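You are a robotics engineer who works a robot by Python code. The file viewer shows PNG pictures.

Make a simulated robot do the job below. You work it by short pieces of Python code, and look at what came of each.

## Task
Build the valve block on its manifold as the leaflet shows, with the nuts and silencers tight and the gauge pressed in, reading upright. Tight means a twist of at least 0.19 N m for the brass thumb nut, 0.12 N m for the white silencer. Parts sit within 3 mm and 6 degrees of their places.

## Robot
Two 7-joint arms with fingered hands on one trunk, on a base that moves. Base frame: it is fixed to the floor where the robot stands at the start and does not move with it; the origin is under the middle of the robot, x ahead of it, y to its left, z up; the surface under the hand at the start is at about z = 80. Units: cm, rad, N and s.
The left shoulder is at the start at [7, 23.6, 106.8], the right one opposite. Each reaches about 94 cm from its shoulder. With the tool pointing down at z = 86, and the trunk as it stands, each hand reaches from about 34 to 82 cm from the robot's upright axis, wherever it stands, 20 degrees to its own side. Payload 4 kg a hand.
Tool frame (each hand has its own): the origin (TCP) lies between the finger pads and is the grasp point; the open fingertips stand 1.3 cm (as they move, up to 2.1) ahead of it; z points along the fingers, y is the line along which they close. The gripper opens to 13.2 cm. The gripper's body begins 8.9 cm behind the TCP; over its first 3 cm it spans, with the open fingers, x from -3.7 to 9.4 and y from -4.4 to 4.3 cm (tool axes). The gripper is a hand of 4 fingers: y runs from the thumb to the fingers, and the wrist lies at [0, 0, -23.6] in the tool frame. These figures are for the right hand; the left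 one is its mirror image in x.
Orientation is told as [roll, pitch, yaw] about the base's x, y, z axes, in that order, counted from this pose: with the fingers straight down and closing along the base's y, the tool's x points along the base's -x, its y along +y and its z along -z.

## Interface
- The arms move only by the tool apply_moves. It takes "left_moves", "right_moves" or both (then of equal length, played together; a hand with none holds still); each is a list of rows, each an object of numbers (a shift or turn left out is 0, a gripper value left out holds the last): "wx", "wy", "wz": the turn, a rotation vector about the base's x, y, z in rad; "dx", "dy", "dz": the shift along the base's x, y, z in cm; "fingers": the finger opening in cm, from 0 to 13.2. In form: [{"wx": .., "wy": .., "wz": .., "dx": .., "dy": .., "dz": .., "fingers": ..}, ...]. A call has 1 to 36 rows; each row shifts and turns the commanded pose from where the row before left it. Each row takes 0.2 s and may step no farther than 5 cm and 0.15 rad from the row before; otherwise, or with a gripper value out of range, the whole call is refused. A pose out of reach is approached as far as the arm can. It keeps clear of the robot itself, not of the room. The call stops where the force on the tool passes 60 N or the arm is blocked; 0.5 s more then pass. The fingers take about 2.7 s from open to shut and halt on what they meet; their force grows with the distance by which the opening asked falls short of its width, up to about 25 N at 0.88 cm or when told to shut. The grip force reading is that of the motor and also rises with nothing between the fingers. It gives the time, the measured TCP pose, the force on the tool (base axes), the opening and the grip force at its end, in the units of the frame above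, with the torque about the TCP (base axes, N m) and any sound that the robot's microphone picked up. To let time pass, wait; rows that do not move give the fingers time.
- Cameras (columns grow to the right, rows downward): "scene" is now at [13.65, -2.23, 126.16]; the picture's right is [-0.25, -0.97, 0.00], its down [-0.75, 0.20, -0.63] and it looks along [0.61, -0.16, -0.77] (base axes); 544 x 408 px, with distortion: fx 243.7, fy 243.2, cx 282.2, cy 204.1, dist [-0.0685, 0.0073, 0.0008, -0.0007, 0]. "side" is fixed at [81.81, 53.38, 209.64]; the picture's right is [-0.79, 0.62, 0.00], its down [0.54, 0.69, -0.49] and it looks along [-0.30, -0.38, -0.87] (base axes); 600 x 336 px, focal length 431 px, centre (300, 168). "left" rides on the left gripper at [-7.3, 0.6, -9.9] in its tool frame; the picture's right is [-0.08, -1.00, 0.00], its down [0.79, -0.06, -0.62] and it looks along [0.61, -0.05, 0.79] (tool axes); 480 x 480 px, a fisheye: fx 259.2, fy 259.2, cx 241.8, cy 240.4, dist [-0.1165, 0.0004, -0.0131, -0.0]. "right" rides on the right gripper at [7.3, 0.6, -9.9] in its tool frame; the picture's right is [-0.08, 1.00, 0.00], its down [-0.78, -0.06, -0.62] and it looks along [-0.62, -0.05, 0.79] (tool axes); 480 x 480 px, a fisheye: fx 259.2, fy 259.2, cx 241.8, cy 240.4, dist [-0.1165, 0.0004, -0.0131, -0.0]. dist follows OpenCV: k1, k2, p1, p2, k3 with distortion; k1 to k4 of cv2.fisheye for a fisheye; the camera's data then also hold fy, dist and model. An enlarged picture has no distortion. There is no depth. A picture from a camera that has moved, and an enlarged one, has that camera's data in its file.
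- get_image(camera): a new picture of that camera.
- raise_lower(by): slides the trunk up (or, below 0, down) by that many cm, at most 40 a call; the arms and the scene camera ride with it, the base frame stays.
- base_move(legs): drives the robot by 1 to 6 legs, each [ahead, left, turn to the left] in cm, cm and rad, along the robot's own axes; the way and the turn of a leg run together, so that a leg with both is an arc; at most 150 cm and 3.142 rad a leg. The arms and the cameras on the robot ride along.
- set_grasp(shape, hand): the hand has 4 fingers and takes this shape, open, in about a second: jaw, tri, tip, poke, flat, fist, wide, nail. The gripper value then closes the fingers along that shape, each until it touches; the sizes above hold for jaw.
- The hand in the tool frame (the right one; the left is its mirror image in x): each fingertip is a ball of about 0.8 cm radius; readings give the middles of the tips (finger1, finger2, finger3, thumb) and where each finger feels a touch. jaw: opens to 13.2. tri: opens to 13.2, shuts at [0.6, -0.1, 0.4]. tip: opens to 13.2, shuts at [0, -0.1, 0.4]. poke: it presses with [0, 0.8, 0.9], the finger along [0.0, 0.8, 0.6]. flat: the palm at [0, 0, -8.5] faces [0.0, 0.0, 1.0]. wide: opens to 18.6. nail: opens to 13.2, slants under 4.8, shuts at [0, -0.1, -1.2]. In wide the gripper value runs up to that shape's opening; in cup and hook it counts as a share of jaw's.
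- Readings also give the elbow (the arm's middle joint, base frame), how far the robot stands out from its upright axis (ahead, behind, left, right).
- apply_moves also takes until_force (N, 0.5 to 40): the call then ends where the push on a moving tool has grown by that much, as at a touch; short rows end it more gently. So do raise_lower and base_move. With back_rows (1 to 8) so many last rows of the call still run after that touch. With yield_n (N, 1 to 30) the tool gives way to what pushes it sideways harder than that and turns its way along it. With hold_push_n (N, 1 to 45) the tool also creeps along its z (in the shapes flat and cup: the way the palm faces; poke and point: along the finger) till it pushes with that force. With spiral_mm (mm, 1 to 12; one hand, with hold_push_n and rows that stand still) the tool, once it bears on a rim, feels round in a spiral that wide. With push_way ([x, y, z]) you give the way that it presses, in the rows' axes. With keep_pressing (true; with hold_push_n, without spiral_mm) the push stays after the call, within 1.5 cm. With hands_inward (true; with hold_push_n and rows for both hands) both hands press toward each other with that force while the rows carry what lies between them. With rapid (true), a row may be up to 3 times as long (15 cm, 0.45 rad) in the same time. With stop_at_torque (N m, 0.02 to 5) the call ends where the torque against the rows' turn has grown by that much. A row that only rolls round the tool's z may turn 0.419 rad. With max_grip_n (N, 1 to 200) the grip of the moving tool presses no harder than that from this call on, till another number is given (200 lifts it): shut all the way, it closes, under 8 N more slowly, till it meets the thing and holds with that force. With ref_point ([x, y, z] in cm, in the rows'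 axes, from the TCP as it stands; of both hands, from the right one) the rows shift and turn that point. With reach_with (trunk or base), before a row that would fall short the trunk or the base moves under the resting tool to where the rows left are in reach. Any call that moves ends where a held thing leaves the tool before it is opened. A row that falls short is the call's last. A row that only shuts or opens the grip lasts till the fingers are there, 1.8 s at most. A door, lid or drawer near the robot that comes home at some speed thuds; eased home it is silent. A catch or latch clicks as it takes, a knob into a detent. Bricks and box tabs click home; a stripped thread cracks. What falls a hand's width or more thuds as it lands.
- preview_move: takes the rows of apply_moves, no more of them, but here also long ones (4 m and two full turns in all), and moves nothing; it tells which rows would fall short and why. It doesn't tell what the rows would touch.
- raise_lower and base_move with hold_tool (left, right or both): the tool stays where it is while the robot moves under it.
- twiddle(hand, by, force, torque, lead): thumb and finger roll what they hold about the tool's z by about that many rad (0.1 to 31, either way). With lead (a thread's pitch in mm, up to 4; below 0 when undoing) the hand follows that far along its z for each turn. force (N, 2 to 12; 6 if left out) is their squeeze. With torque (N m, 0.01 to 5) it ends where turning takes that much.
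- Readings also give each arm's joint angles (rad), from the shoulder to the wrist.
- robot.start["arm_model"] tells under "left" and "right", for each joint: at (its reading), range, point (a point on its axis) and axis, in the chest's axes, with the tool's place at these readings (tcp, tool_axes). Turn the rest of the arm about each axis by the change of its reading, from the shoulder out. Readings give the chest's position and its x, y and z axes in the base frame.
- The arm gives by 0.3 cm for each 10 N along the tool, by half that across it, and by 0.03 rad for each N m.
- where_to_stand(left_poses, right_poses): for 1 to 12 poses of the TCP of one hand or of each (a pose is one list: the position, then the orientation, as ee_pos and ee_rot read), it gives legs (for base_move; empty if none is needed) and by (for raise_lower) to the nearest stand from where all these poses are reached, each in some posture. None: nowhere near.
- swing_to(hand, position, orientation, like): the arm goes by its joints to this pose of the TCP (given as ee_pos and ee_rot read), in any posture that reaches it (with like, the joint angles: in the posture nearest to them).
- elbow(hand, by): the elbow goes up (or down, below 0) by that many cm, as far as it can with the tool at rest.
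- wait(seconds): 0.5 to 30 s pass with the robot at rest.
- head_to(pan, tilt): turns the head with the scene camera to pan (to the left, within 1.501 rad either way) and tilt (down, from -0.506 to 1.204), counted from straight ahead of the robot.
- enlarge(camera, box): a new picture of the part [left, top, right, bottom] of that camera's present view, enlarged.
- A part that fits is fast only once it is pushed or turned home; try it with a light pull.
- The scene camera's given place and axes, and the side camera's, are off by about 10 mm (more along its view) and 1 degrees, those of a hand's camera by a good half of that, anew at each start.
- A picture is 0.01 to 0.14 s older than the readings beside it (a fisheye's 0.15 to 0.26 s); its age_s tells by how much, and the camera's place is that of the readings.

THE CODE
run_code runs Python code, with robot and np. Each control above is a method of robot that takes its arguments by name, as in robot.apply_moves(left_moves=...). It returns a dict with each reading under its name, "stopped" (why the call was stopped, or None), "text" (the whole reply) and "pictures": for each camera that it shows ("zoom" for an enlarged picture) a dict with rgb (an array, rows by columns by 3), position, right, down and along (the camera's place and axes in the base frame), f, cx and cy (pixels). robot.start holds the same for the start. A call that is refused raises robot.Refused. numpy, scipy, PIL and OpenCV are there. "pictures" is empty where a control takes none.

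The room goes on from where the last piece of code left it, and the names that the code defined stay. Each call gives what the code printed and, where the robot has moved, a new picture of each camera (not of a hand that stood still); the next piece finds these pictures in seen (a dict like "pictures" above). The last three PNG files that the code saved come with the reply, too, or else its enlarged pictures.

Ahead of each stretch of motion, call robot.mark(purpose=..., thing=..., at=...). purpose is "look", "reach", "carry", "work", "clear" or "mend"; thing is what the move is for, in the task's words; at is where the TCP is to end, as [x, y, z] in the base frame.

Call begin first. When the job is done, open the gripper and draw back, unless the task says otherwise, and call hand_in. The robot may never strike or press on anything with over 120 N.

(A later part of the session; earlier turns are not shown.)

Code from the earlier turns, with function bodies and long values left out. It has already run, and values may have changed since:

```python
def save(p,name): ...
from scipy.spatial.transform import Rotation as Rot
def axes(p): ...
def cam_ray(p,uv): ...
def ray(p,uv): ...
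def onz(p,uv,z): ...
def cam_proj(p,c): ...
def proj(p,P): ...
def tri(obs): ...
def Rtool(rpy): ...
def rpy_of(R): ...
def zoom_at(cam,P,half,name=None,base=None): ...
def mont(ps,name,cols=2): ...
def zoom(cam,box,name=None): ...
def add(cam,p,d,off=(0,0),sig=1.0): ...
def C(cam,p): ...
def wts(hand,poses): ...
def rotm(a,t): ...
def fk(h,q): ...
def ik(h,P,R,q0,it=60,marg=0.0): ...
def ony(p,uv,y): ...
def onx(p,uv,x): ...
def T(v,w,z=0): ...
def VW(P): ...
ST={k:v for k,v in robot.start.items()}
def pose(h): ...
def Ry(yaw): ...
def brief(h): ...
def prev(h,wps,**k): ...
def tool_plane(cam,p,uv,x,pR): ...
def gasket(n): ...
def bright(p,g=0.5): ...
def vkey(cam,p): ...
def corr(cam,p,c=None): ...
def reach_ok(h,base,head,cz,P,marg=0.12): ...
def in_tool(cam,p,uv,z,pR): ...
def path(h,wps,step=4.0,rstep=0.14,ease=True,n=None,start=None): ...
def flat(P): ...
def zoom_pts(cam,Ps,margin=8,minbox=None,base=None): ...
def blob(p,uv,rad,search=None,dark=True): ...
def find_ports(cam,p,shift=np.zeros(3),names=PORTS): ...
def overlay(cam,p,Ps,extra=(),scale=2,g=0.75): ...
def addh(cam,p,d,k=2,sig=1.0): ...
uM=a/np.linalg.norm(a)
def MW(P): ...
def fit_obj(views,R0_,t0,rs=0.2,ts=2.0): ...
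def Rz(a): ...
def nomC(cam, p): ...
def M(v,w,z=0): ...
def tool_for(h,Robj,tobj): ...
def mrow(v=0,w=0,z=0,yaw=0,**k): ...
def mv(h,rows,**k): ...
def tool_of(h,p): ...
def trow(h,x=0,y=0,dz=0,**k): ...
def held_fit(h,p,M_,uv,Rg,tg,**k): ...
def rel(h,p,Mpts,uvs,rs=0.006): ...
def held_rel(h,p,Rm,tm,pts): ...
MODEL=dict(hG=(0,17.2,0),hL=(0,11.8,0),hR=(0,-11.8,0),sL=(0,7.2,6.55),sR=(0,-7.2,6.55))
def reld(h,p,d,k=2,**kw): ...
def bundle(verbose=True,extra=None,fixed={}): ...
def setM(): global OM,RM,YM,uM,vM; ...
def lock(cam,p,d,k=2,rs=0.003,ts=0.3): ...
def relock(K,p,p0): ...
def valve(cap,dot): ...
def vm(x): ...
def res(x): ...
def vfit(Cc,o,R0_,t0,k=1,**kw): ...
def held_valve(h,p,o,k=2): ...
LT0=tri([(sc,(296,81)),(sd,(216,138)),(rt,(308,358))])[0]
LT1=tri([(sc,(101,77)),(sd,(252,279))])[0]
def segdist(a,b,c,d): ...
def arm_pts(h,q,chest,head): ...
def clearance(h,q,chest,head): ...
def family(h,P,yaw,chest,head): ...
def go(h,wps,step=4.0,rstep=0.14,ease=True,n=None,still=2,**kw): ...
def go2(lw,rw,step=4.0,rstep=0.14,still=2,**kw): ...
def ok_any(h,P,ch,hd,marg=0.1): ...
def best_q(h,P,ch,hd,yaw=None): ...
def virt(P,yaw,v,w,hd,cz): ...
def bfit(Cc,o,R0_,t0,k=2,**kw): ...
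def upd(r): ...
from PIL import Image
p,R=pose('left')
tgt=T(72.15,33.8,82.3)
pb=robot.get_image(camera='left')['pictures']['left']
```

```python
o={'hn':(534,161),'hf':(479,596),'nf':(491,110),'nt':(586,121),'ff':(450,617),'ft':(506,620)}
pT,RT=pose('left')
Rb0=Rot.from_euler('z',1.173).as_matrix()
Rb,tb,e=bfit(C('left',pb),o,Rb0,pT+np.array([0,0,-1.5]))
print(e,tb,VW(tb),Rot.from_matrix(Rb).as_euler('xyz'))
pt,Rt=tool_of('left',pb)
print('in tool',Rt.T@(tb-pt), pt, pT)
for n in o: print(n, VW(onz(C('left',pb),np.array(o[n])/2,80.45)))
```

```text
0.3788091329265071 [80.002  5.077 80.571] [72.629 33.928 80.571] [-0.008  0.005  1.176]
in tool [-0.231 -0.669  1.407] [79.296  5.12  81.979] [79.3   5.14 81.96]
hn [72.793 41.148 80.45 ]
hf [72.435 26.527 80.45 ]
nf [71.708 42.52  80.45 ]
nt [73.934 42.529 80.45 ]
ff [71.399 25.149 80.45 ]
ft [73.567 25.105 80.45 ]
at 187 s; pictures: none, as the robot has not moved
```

```python
pT,RT=pose('left')
tg=pT+RT@np.array([-0.15,-0.57,0]); tg[2]=80.3
robot.mark(purpose='mend',thing='clamp bar',at=[float(tg[0]),float(tg[1]),79.8])
r=go('left',[(tg+np.array([0,0,0.7]),None,None),(tg,None,None)],step=0.7,still=0,ease=False)
r=mv('left',[dict(dz=-0.15)]*6,until_force=3)
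print(ST['left_fingertips'],ST.get('left_touch'))
```

```text
left pos [79.99, 5.01, 80.2] rot [0.004, -0.001, 1.173] F [0.6, -0.6, -0.7] T [0.03, -0.02, 0.01] open 3.46 grip 0.1 | stopped: None
left pos [80.0, 4.96, 79.76] rot [0.004, -0.001, 1.173] F [0.2, -0.2, 0.9] T [0.01, 0.05, -0.02] open 3.4 grip 0.1 | stopped: stopped in row 6 (left hand): the force on the tool changed by as much as was asked; the commanded pose now lies on the row's line, as far along as the tool got
[[-2.28, 10.28, -1.36], [-0.04, 2.51, -1.14], [2.31, 10.33, -1.33], [-0.02, -2.7, -1.17]] [[-2.32, 10.3, -0.48], None, None, None]
at 189 s; pictures: scene, left, side
```

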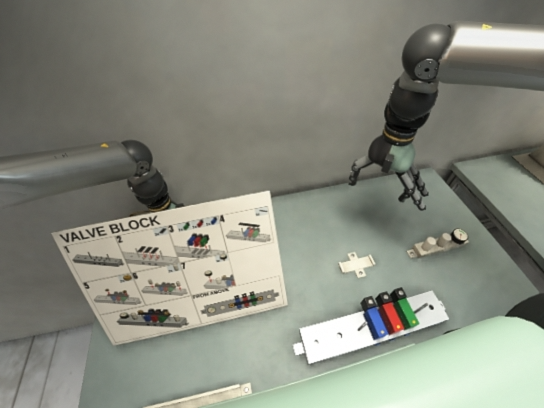

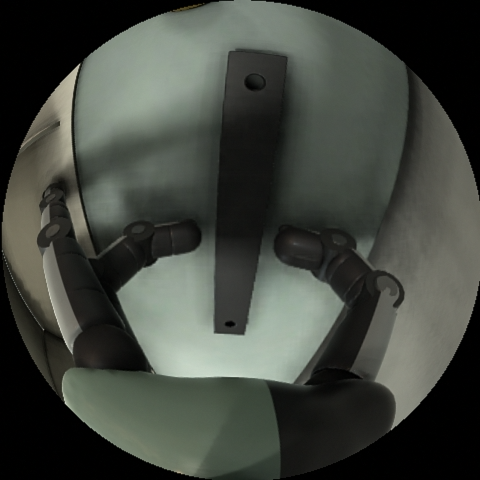

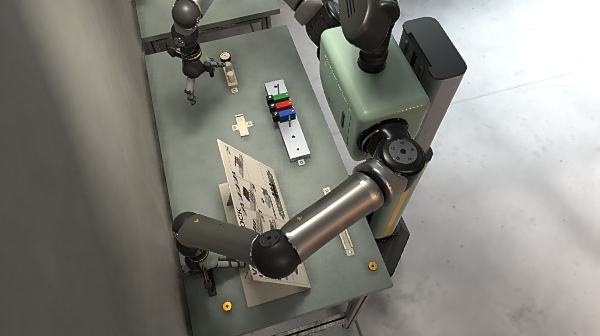

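```python
r=mv('left',[{},{},dict(fingers=0),{},{}],hold_push_n=4,max_grip_n=7)
print(ST['left_fingertips'],ST.get('left_touch'))
pz=zoom('left',[160,170,320,310]); Image.fromarray(bright(pz,0.6)).save('a.png')
```

```text
left pos [79.91, 5.02, 79.65] rot [0.006, -0.002, 1.176] F [-1.4, 0.5, 3.9] T [0.13, 0.32, 0.02] open 1.95 grip 7.0 | stopped: None
[[-2.28, 10.28, -1.36], [-0.04, 1.64, -1.16], [2.31, 10.33, -1.33], [0.08, -2.09, -1.24]] [[-2.31, 10.31, -0.52], [0.0, 0.9, -1.02], [2.42, 10.32, -0.59], [0.01, -1.43, -0.97]]
at 191 s; pictures: scene, left, side, a.png
```

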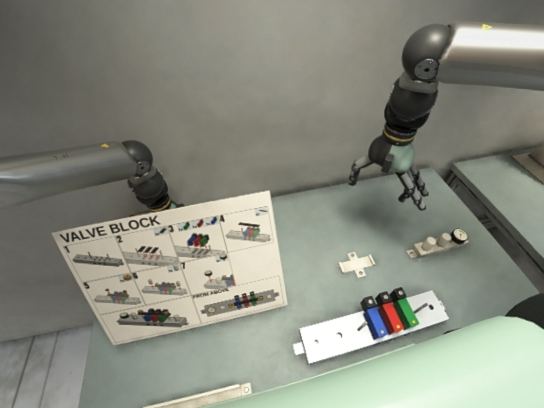

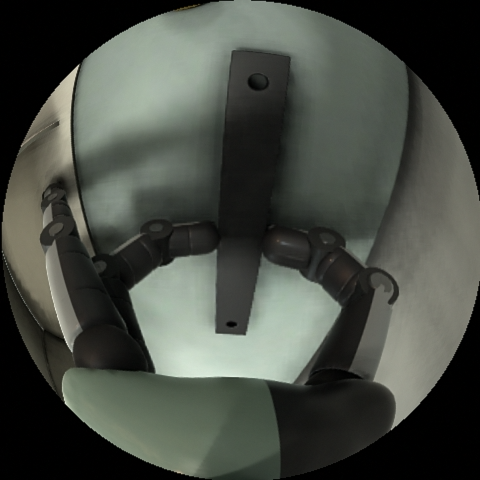

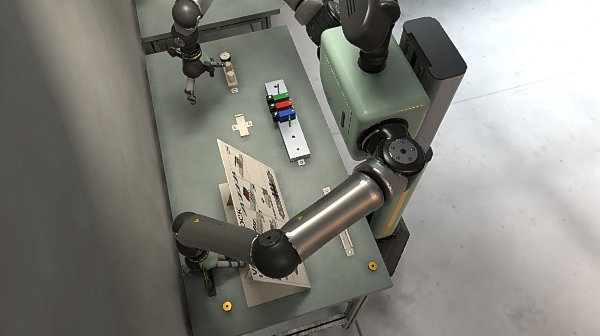

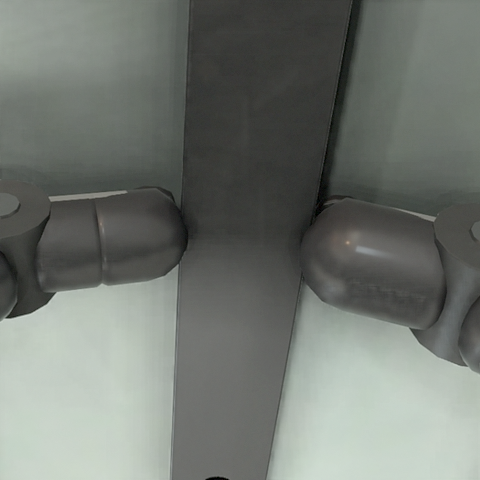

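```python
p,_=pose('left')
robot.mark(purpose='carry',thing='clamp bar',at=[float(p[0]),float(p[1]),83.0])
r=mv('left',[dict(dz=0.4),dict(dz=0.8),dict(dz=0.8),dict(dz=0.8),dict(dz=0.5),{},{}])
print(ST['left_fingertips'],ST.get('left_touch'),ST.get('left_mean force'))
pz=zoom('left',[160,170,320,310]); Image.fromarray(bright(pz,0.6)).save('a.png')
pb=robot.get_image(camera='left')['pictures']['left']
Image.fromarray(overlay('left',pb,[],g=0.6)).save('b.png')
```

```text
left pos [79.83, 5.0, 82.88] rot [0.003, -0.002, 1.174] F [0.4, 0.0, -0.9] T [-0.01, 0.02, -0.01] open 1.36 grip 6.6 | stopped: None
[[-2.26, 7.82, 0.29], [0.03, 1.38, -1.13], [2.27, 8.37, 0.14], [0.02, -1.95, -1.13]] [None, [-0.22, 0.9, -0.45], None, [-0.29, -1.28, -0.35]] [-0.01, 0.36, -0.82]
at 193 s; pictures: scene, left, side, a.png, b.png
```

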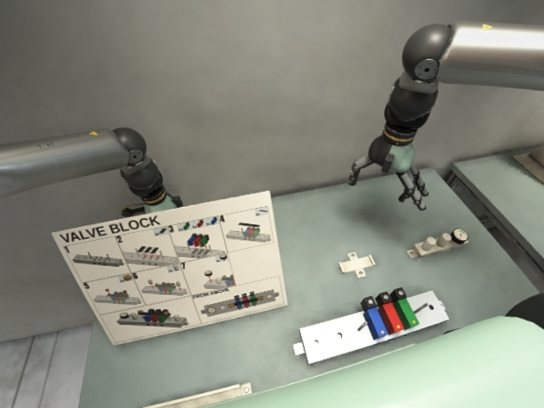

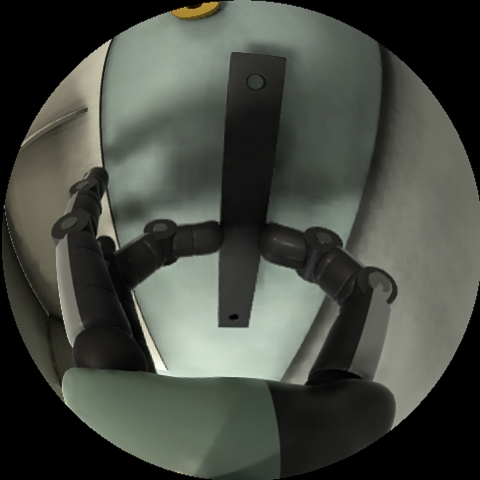

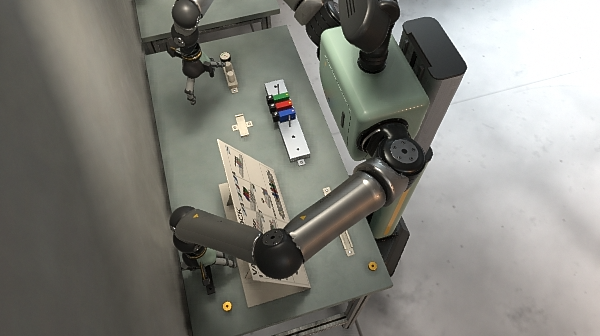

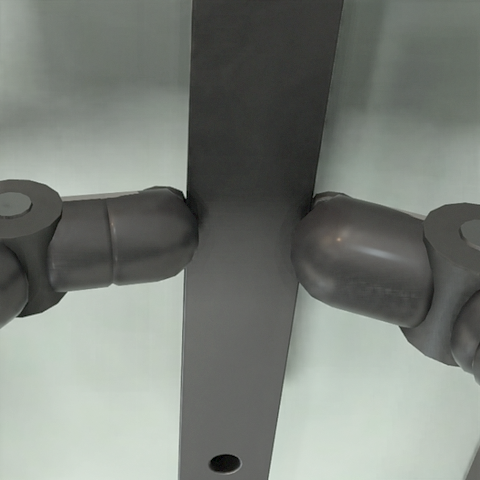

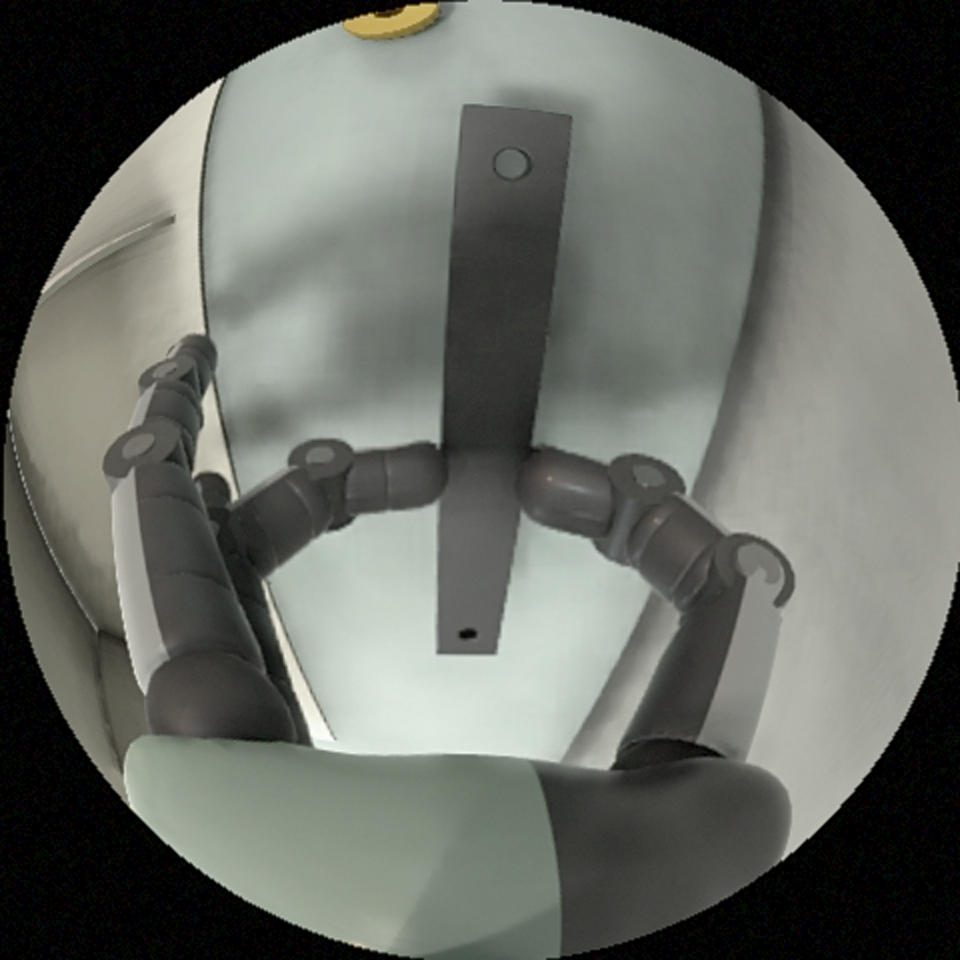

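```python
o={'hn':(511,163),'hf':(467,633),'nf':(463,104),'nt':(572,116),'ff':(437,654),'ft':(497,654)}
pT,RT=pose('left')
Rb,tb,e=bfit(C('left',pb),o,Rb0,pT+np.array([0,0,0.5]))
pt,Rt=tool_of('left',pb)
print(e,'in tool',Rt.T@(tb-pt),Rot.from_matrix(Rb).as_euler('xyz'))
print(LT0,LT1)
prev('left',[(T(73.4,31,85.5),None,None),(T(73.4,8,85.5),None,None)],step=2.5)
```

```text
0.3661227198230685 in tool [-0.124 -0.182 -0.198] [0.055 0.009 1.189]
[ 58.23  -15.277 106.453] [ 73.43   23.743 106.415]
every row is in reach
left fingertips at the last pose, as now bent (base frame): [[65.0, -14.1, 85.1], [70.0, -18.8, 86.5], [62.7, -18.2, 85.2], [73.0, -20.0, 86.6]]
at 193 s; pictures: scene, side
```

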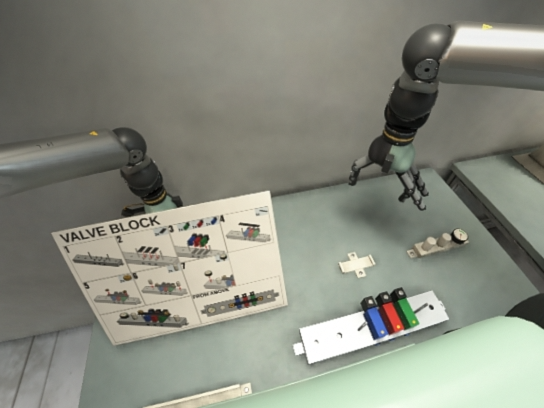

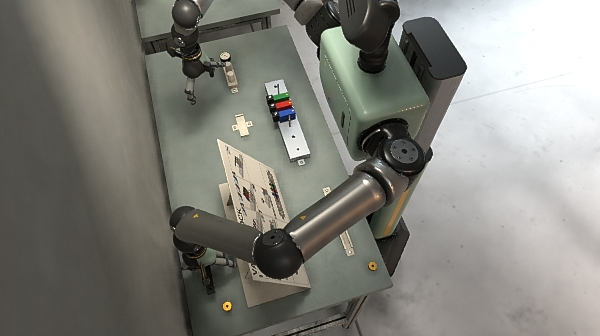

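```python
ch=np.array(ST['chest position']); hd=ST['robot x, y, heading'][2]
q=np.array(ST['left_joint angles']); Rt=pose('left')[1]
print('now',clearance('left',q,ch,hd))
for w in np.arange(33,5,-3.):
    P=T(73.4,w,85.5)
    q,ok=ik('left',Rz(hd).T@(P-ch),Rz(hd).T@Rt,q)
    X=arm_pts('left',q,ch,hd)
    print(w,ok,round(clearance('left',q,ch,hd),1),q.round(2),VW(X[3]).round(0),VW(X[5]).round(0))
```

```text
now 8.031041004901887
33.0 True 9.2 [ 1.76  0.44 -2.11  1.42 -1.15  0.24 -0.62] [ 53.  50. 127.] [ 73.  33. 109.]
30.0 True 9.2 [ 1.75  0.38 -2.09  1.4  -1.16  0.24 -0.58] [ 54.  48. 127.] [ 73.  30. 109.]
27.0 True 9.2 [ 1.74  0.32 -2.07  1.37 -1.16  0.25 -0.54] [ 54.  46. 127.] [ 73.  27. 109.]
24.0 True 9.2 [ 1.73  0.25 -2.06  1.33 -1.17  0.25 -0.5 ] [ 55.  43. 127.] [ 73.  24. 109.]
21.0 True 9.2 [ 1.72  0.18 -2.05  1.28 -1.18  0.27 -0.48] [ 55.  41. 126.] [ 73.  21. 109.]
18.0 True 9.2 [ 1.71  0.1  -2.04  1.23 -1.19  0.28 -0.45] [ 55.  38. 126.] [ 73.  18. 109.]
15.0 True 9.2 [ 1.69  0.02 -2.03  1.15 -1.2   0.3  -0.44] [ 55.  35. 126.] [ 73.  15. 109.]
12.0 True 9.2 [ 1.68 -0.06 -2.04  1.07 -1.21  0.33 -0.44] [ 55.  32. 125.] [ 73.  12. 109.]
9.0 True 9.2 [ 1.67 -0.15 -2.05  0.96 -1.21  0.36 -0.44] [ 54.  29. 125.] [ 73.   9. 109.]
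6.0 True 8.9 [ 1.65 -0.26 -2.08  0.83 -1.22  0.41 -0.46] [ 53.  26. 124.] [ 73.   6. 109.]
at 193 s; pictures: none, as the robot has not moved
```

```python
q=np.array(ST['left_joint angles'])
for w in np.arange(33,8,-3.):
    q,ok=ik('left',Rz(hd).T@(T(73.4,w,85.5)-ch),Rz(hd).T@Rt,q)
for legs in ([(-18,-22)],[(-4,-12),(-14,-10)],[(-6,-14),(-12,-8)]):
    d=np.zeros(3); cl=[]
    for a,b in legs:
        for s in range(6):
            d=d+T(a,b)/6; cl.append(round(clearance('left',q,ch+d,hd),1))
    print(legs,cl)
print(VW(np.array([17.35,7.95,0])))
```

```text
[(-18, -22)] [np.float64(6.3), np.float64(4.9), np.float64(5.7), np.float64(8.3), np.float64(12.0), np.float64(16.0)]
[(-4, -12), (-14, -10)] [np.float64(8.5), np.float64(8.0), np.float64(7.9), np.float64(8.1), np.float64(8.6), np.float64(9.0), np.float64(9.3), np.float64(9.8), np.float64(10.8), np.float64(12.2), np.float64(14.0), np.float64(16.0)]
[(-6, -14), (-12, -8)] [np.float64(8.2), np.float64(7.5), np.float64(7.3), np.float64(7.7), np.float64(8.5), np.float64(9.6), np.float64(10.1), np.float64(10.7), np.float64(11.7), np.float64(12.9), np.float64(14.4), np.float64(16.0)]
[13.251 13.734  0.   ]
at 193 s; pictures: none, as the robot has not moved
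```

```python
robot.mark(purpose='carry',thing='clamp bar',at=[float(x) for x in M(0,0,5.0)])
r=go('left',[(T(73.3,30,85.2),None,None),(T(73.2,9.5,85.5),None,None)],step=2.0)
print(ST['left_fingertips'],ST.get('left_touch'),ST.get('left_mean force'))
ch=np.array(ST['chest position']); q=np.array(ST['left_joint angles']); print(ch,q,VW(np.array(ST['left_elbow'])))
d=np.zeros(3); cl=[]
for s in range(8):
    d=d+T(-18,-22)/8; cl.append(round(float(clearance('left',q,ch+d,hd)),1))
print(cl)
```

```text
left pos [71.66, -17.76, 85.38] rot [0.003, -0.002, 1.174] F [0.5, -0.1, -1.1] T [-0.01, 0.01, -0.01] open 1.33 grip 7.5 | stopped: None
[[-2.26, 7.82, 0.29], [-0.01, 1.4, -1.06], [2.3, 7.79, 0.35], [0.02, -1.95, -1.13]] [None, [-0.19, 0.95, -0.35], None, [-0.21, -1.32, -0.32]] [-0.35, -0.32, -0.25]
[ 17.91   7.46 122.19] [ 1.691 -0.112 -2.033  1.033 -1.213  0.34  -0.414] [ 54.447  30.573 124.94 ]
[6.5, 4.7, 4.1, 4.9, 6.8, 9.4, 12.3, 15.4]
at 196 s; pictures: scene, left, side
```

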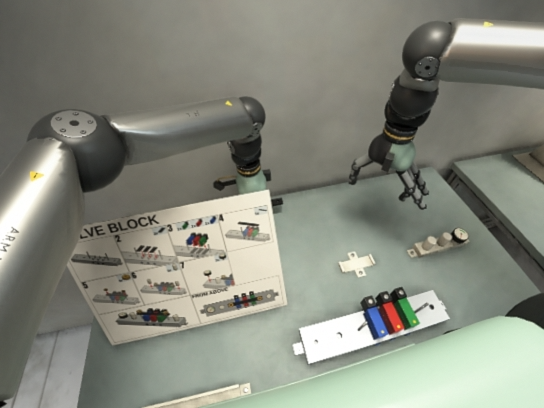

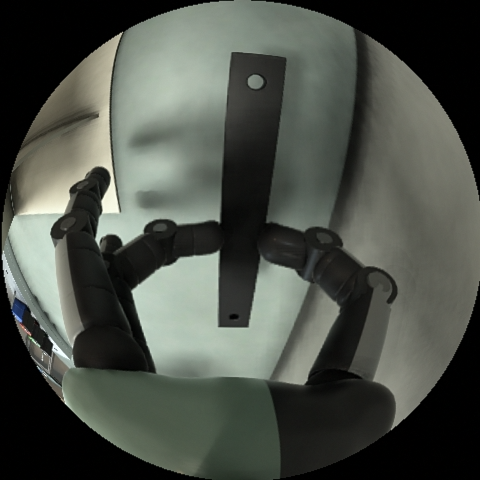

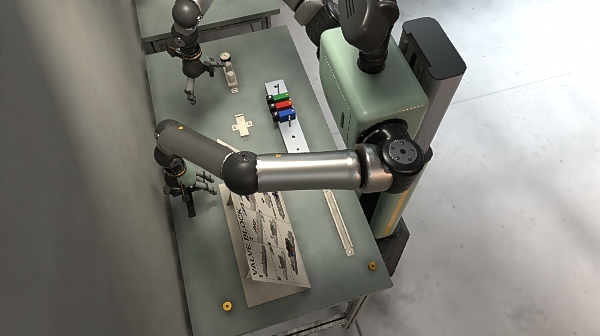

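```python
r=upd(robot.base_move(legs=[[-17.5,-23.5,0]])); brief('left'); print(r['text'][:300])
print(ST['robot x, y, heading'],VW(np.array(ST['robot x, y, heading'])),VW(pose('left')[0]))
print(ST['left_fingertips'],ST.get('left_touch'))
```

```text
left pos [47.09, -33.21, 85.44] rot [-0.001, -0.004, 1.178] F [0.1, 0.3, -0.8] T [0.03, -0.01, -0.02] open 1.34 grip 6.8 | stopped: None
t: 198.9
left_ee_pos: [47.09, -33.21, 85.44]
left_ee_rot: [-0.001, -0.004, 1.178]
left_wrist_force: [0.1, 0.3, -0.8]
left_ft_torque: [0.03, -0.01, -0.02]
left_opening: 1.34
left_gripper_force: 6.8
left_shape: nail
left_fingertips: [[-2.26, 7.82, 0.29], [-0.01, 1.4, -1.06], [2.3, 7.79, 0.35], [0.03, 
[-6.7, -7.65, -0.368] [-3.445 -9.568 -0.368] [ 55.963 -13.731  85.44 ]
[[-2.26, 7.82, 0.29], [-0.01, 1.4, -1.06], [2.3, 7.79, 0.35], [0.03, -1.94, -1.27]] [None, [-0.17, 0.9, -0.3], None, [-0.27, -1.32, -0.45]]
at 199 s; pictures: scene, right, left, side
```

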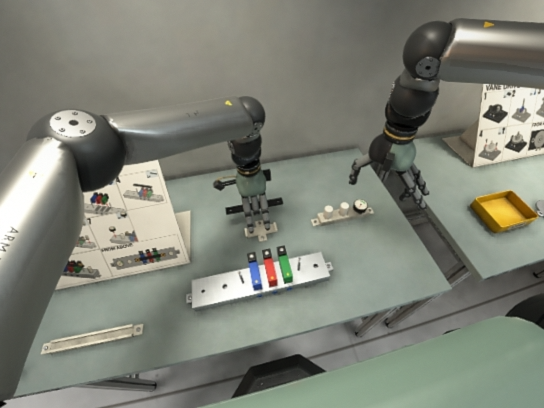

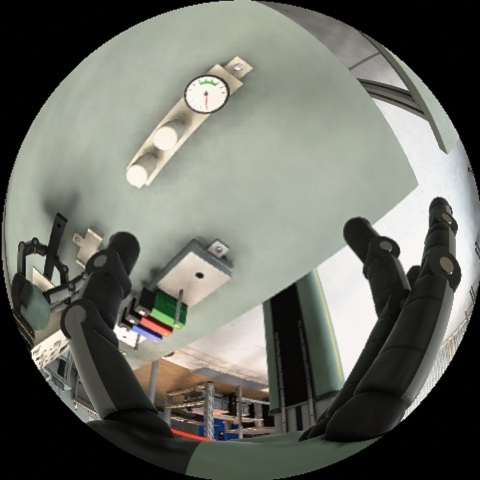

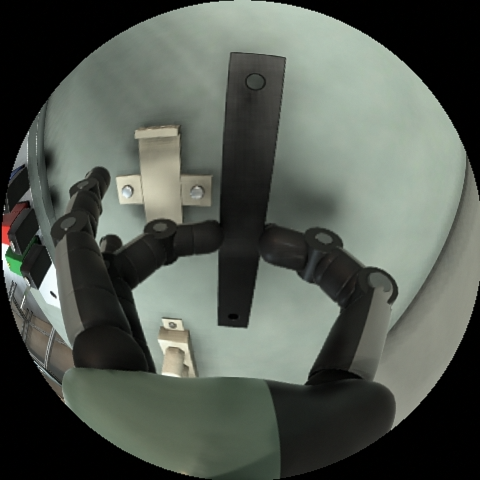

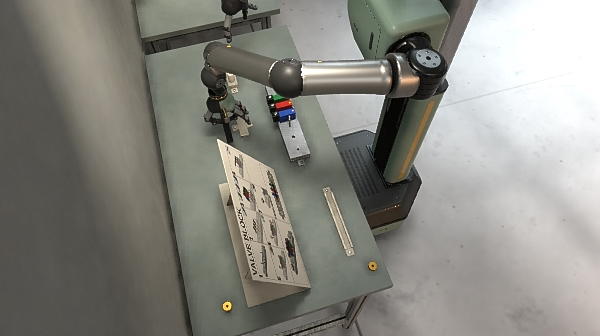

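```python
rk_full=robot.get_image(camera='right')['pictures']['right']
rk_g=zoom('right',[167,54,247,134]); rk_s=zoom('right',[114,110,194,190])
Rh=Ry(1.184); Ph=M(0,0,8.1)-Rh@np.array([-0.12,-0.18,0])
wps=[(T(51,-13.9,90.8),Rh,None),(Ph+T(4,0,0.3),None,None),(Ph,None,None)]
pr=robot.preview_move(left_moves=path('left',wps+[(Ph-np.array([0,0,3.5]),None,None)],step=2.0)); print(pr['text'])
if 'every row' in pr['text']:
    r=go('left',wps,step=2.0)
    print(ST['left_fingertips'],ST.get('left_touch'))
    pb=robot.get_image(camera='left')['pictures']['left']
    Image.fromarray(overlay('left',pb,[M(*MODEL[n]) for n in ['sL','sR','hL','hR']],g=0.6)).save('b.png')
```

```text
every row is in reach
left fingertips at the last pose, as now bent (base frame): [[20.6, -20.7, 87.2], [25.6, -25.2, 88.5], [18.8, -24.9, 87.2], [28.7, -26.4, 88.8]]
left pos [26.91, -25.74, 91.01] rot [0.002, -0.001, 1.181] F [0.4, 0.5, -1.1] T [-0.03, 0.0, 0.02] open 1.29 grip 6.9 | stopped: None
[[-2.26, 7.82, 0.29], [0.0, 1.25, -1.04], [2.3, 7.79, 0.35], [0.02, -2.0, -1.11]] [None, [-0.17, 0.76, -0.34], None, [-0.18, -1.41, -0.2]]
at 202 s; pictures: scene, left, side, b.png
```

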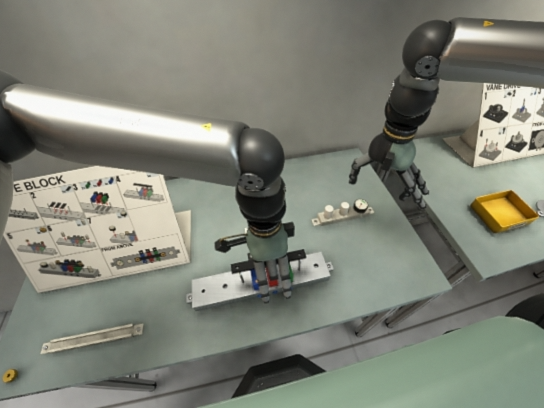

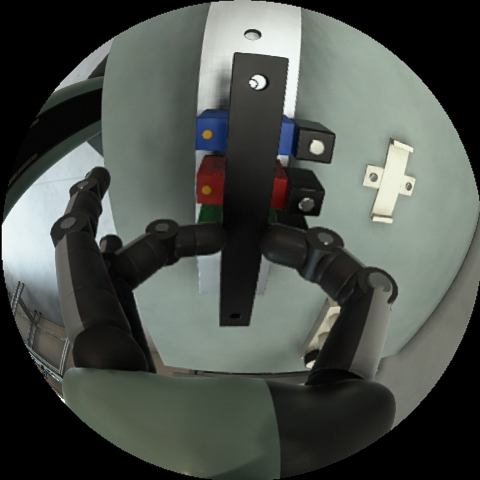

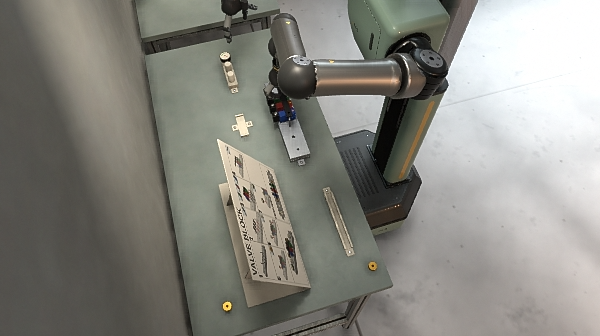

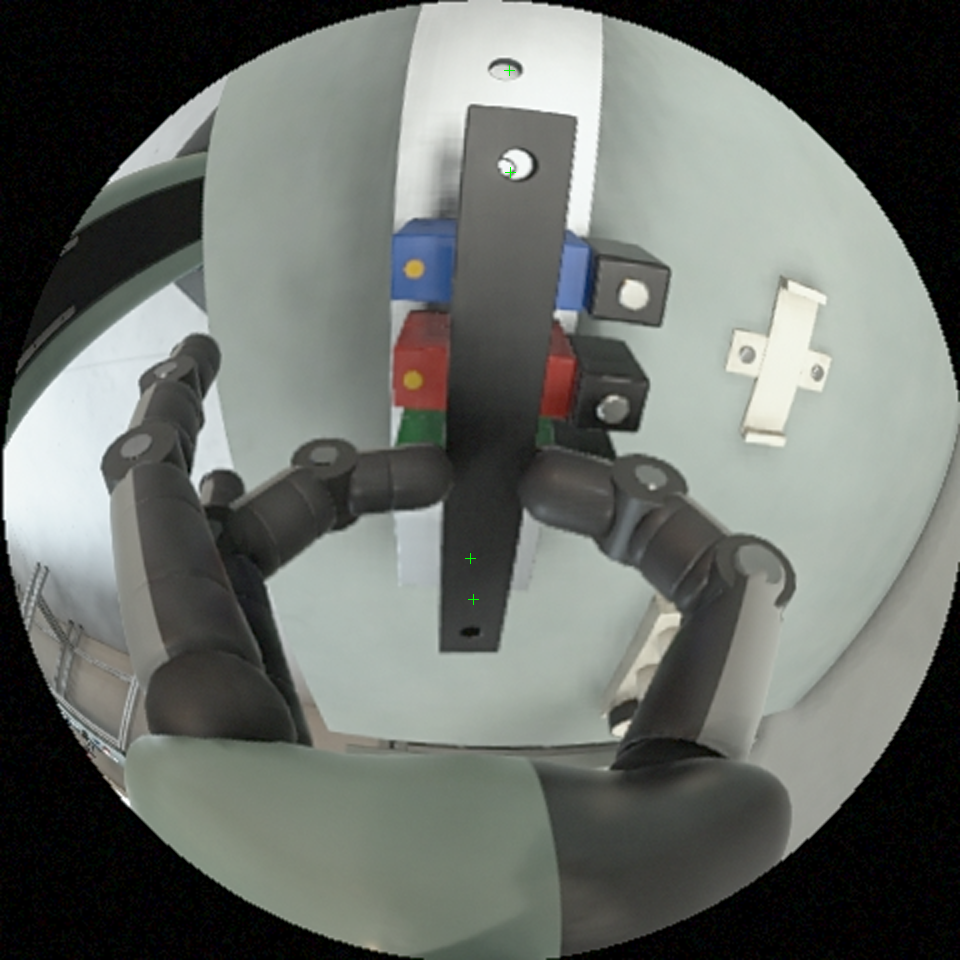

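```python
za=zoom('left',[190,10,350,170]); zb=zoom('left',[170,190,330,350]); zc=zoom('left',[185,110,345,270])
Image.fromarray(overlay('left',za,[M(*MODEL[n]) for n in ['sL','hL']],g=0.7)).save('a.png')
Image.fromarray(overlay('left',zb,[M(*MODEL[n]) for n in ['sR','cFR','cNR']],g=0.45)).save('b.png')
zs=zoom_pts('scene',[M(0,10,8),M(0,-10,8),M(0,-12,0),M(0,12,0)])
Image.fromarray(overlay('scene',zs,[M(*MODEL[n]) for n in ['sL','sR','hL','hR']],g=0.6)).save('c.png')
print(MODEL)
```

```text
{'hG': (0, 17.2, 0), 'hL': (0, 11.8, 0), 'hR': (0, -11.8, 0), 'sL': (0, 7.2, 6.55), 'sR': (0, -7.2, 6.55), 'p1f': (1.1, 3.8, 0), 'p1m': (0.1, 3.8, 0), 'p1n': (-0.9, 3.8, 0), 'B1': (2, 3.8, 1.5), 'S1': (-2, 3.8, 1.5), 'p2f': (1.1, 0, 0), 'p2m': (0.1, 0, 0), 'p2n': (-0.9, 0, 0), 'B2': (2, 0, 1.5), 'S2': (-2, 0, 1.5), 'p3f': (1.1, -3.8, 0), 'p3m': (0.1, -3.8, 0), 'p3n': (-0.9, -3.8, 0), 'B3': (2, -3.8, 1.5), 'S3': (-2, -3.8, 1.5), 'cFL': (3.55, 20.0, 0), 'cNL': (-3.55, 20.0, 0), 'cNR': (-3.55, -14.5, 0), 'cFR': (3.55, -14.5, 0)}
at 202 s; pictures: a.png, b.png, c.png
```

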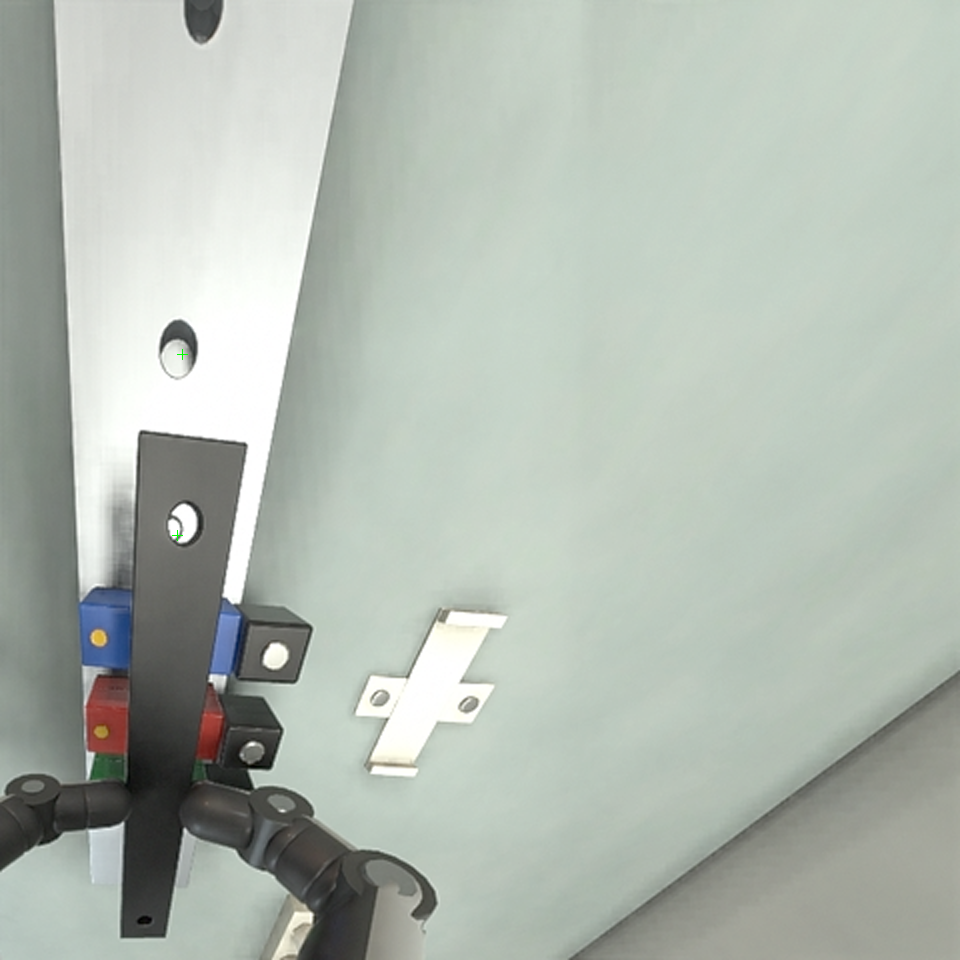

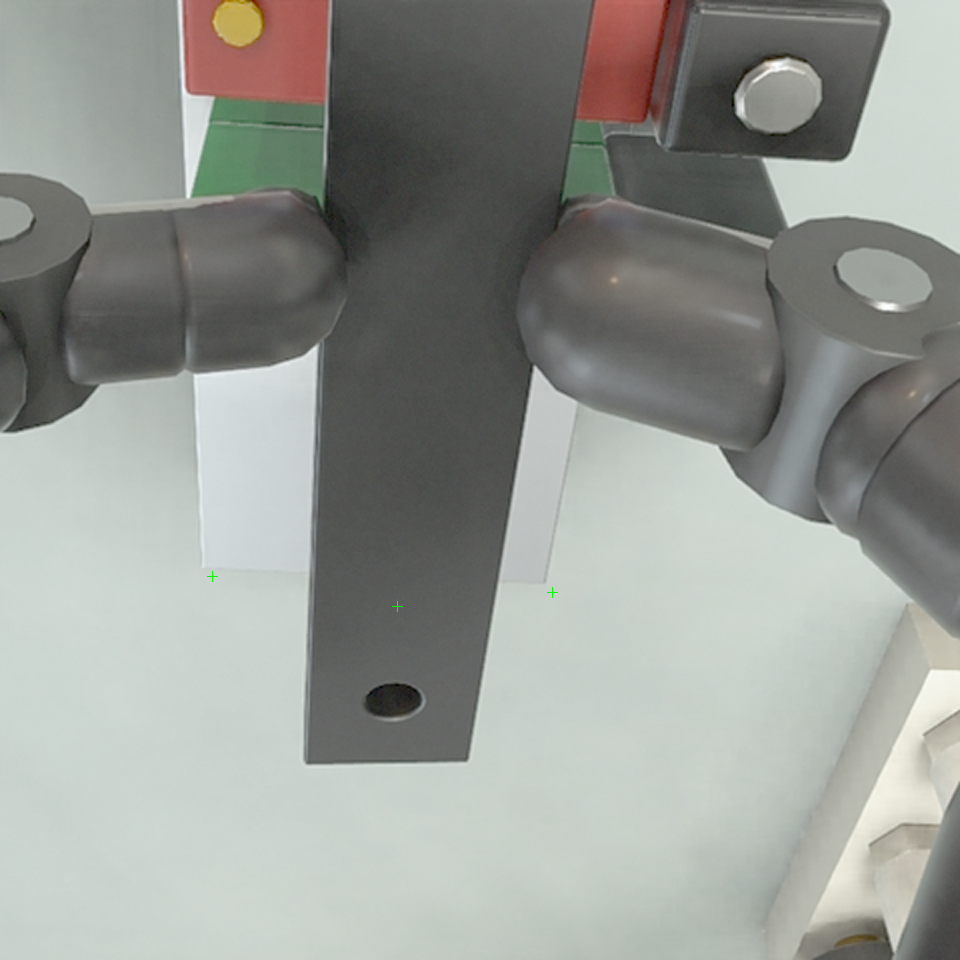

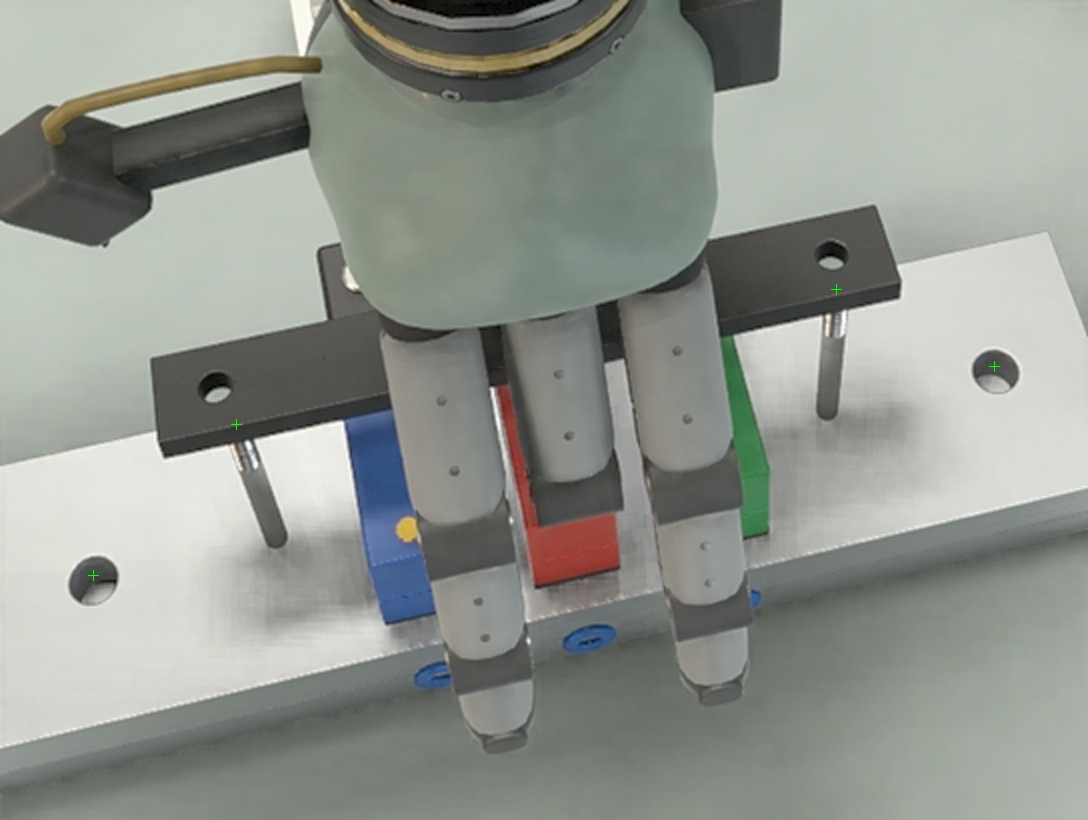

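```python
def conv(pa,pb_,uv,k=2):
    uv=np.array(uv,float)/k
    return tuple(k*((uv-[pa['cx'],pa['cy']])*pb_['f']/pa['f']+[pb_['cx'],pb_['cy']]))
zd=zoom('left',[230,50,290,110]); Image.fromarray(overlay('left',zd,[],g=0.8)).save('a.png')
d={'hL':(178,349),(-2.22,3.8,3.96):(98,637),(4.11,3.8,5.0):(276,655),(-2.22,0,3.96):conv(zb,za,(238,21)),(4.11,0,5.0):conv(zb,za,(779,95)),'cNR':conv(zb,za,(203,568)),'cFR':conv(zb,za,(546,583))}
KL=lock('left',za,d,rs=0.01)
KS=lock('scene',zs,{'hL':(93,580),'hR':(996,371),'cFR':(1047,233),(0,7.2,0):(276,539),(0,-7.2,0):(827,411),(-2.22,3.8,3.96):(408,529)})
oL={'hn':(184,523),'hf':conv(zb,za,(394,701)),'nf':(139,431),'nt':(247,443),'ff':conv(zb,za,(306,763)),'ft':conv(zb,za,(468,760))}
oS={'hn':(215,387),'hf':(831,254),'nt':(151,358),'nf':(160,440),'ft':(876,205),'ff':(901,281)}
for n in oL:
    P=tri([(KL,np.array(oL[n])/2),(KS,np.array(oS[n])/2)]); print(n,P)
print(proj(KL,np.array(MODEL['sL']))*2, proj(relock(KL,zd,za),np.array(MODEL['sL']))*2)
```

```text
left lock rms 0.35 [ 0.001 -0.001 -0.     0.149 -0.145  0.111]
scene lock rms 0.41 [-0.001 -0.002  0.001  0.024  0.003 -0.01 ]
hn (array([0.182, 7.348, 8.556]), [np.float64(0.012093694198267484), np.float64(0.012093694198266978)])
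hf (array([ 0.131, -7.018,  8.424]), [np.float64(0.017821453074227292), np.float64(0.017821453074231462)])
nf (array([-0.846,  8.676,  8.682]), [np.float64(0.0009499734654986482), np.float64(0.0009499734654974624)])
nt (array([1.295, 8.7  , 8.418]), [np.float64(0.014119632773859902), np.float64(0.014119632773860738)])
ff (array([-0.943, -8.391,  8.457]), [np.float64(0.026950720303415627), np.float64(0.026950720303415613)])
ft (array([ 1.189, -8.433,  8.282]), [np.float64(0.01465328209281294), np.float64(0.01465328209281468)])
[171.276 528.186] [370.292 630.259]
at 202 s; pictures: a.png
```

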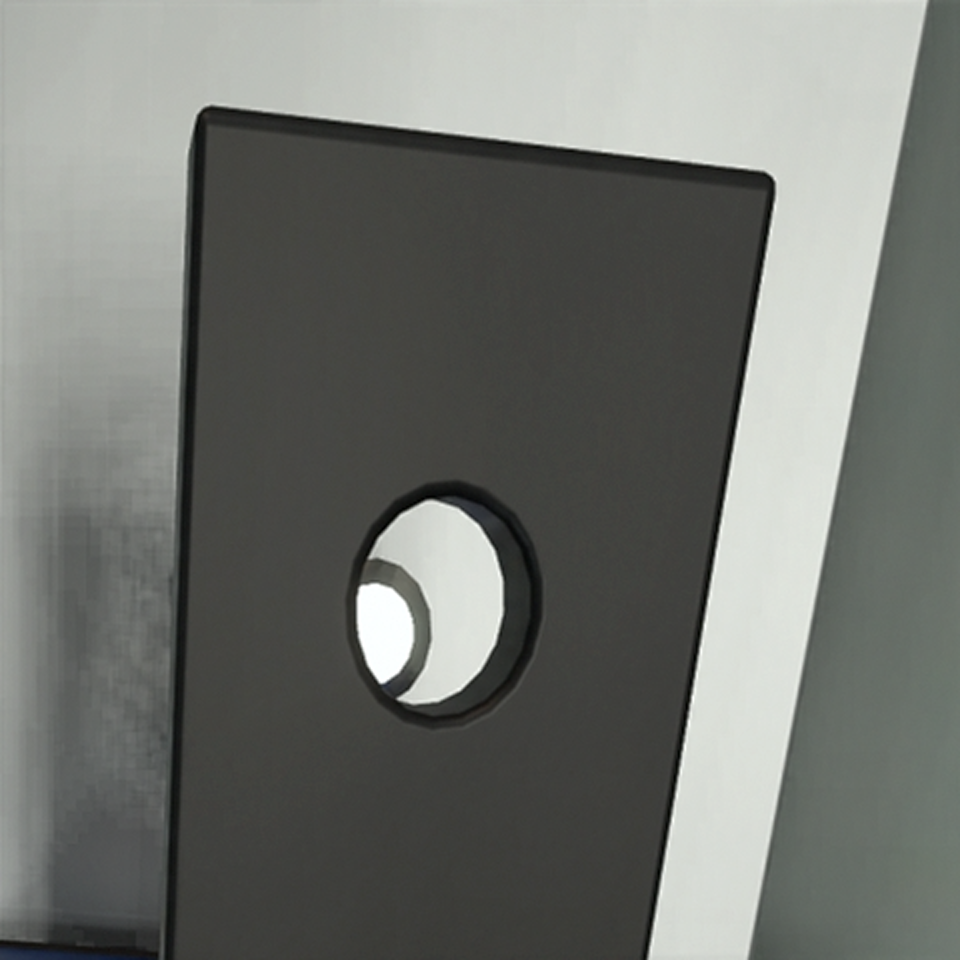

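```python
pT,_=pose('left'); ref=M(0.12,0.16,8.1)-pT
w_=-0.03*uM
rows=[dict(mrow(-0.04,-0.055,-0.25),wx=float(w_[0]),wy=float(w_[1])) for i in range(3)]+[{},{}]
r=mv('left',rows,ref_point=[float(x) for x in ref])
print(ST['left_fingertips'],ST.get('left_touch'))
za0,zs0=za,zs
za=zoom('left',[190,10,350,170]); zb=zoom('left',[170,190,330,350])
zs=zoom_pts('scene',[M(0,10,8),M(0,-10,8),M(0,-12,0),M(0,12,0)])
Image.fromarray(overlay('left',za,[],g=0.7)).save('a.png')
Image.fromarray(overlay('left',zb,[],g=0.45)).save('b.png')
Image.fromarray(overlay('scene',zs,[],g=0.6)).save('c.png')
```

```text
left pos [26.73, -25.73, 90.44] rot [-0.089, 0.002, 1.186] F [0.2, 0.2, -0.6] T [0.06, -0.03, 0.01] open 1.29 grip 6.6 | stopped: None
[[-2.26, 7.82, 0.29], [0.0, 1.25, -1.04], [2.3, 7.79, 0.35], [0.02, -2.0, -1.11]] [None, [-0.17, 0.74, -0.26], None, [-0.23, -1.46, -0.13]]
at 204 s; pictures: scene, left, side, a.png, b.png, c.png
```

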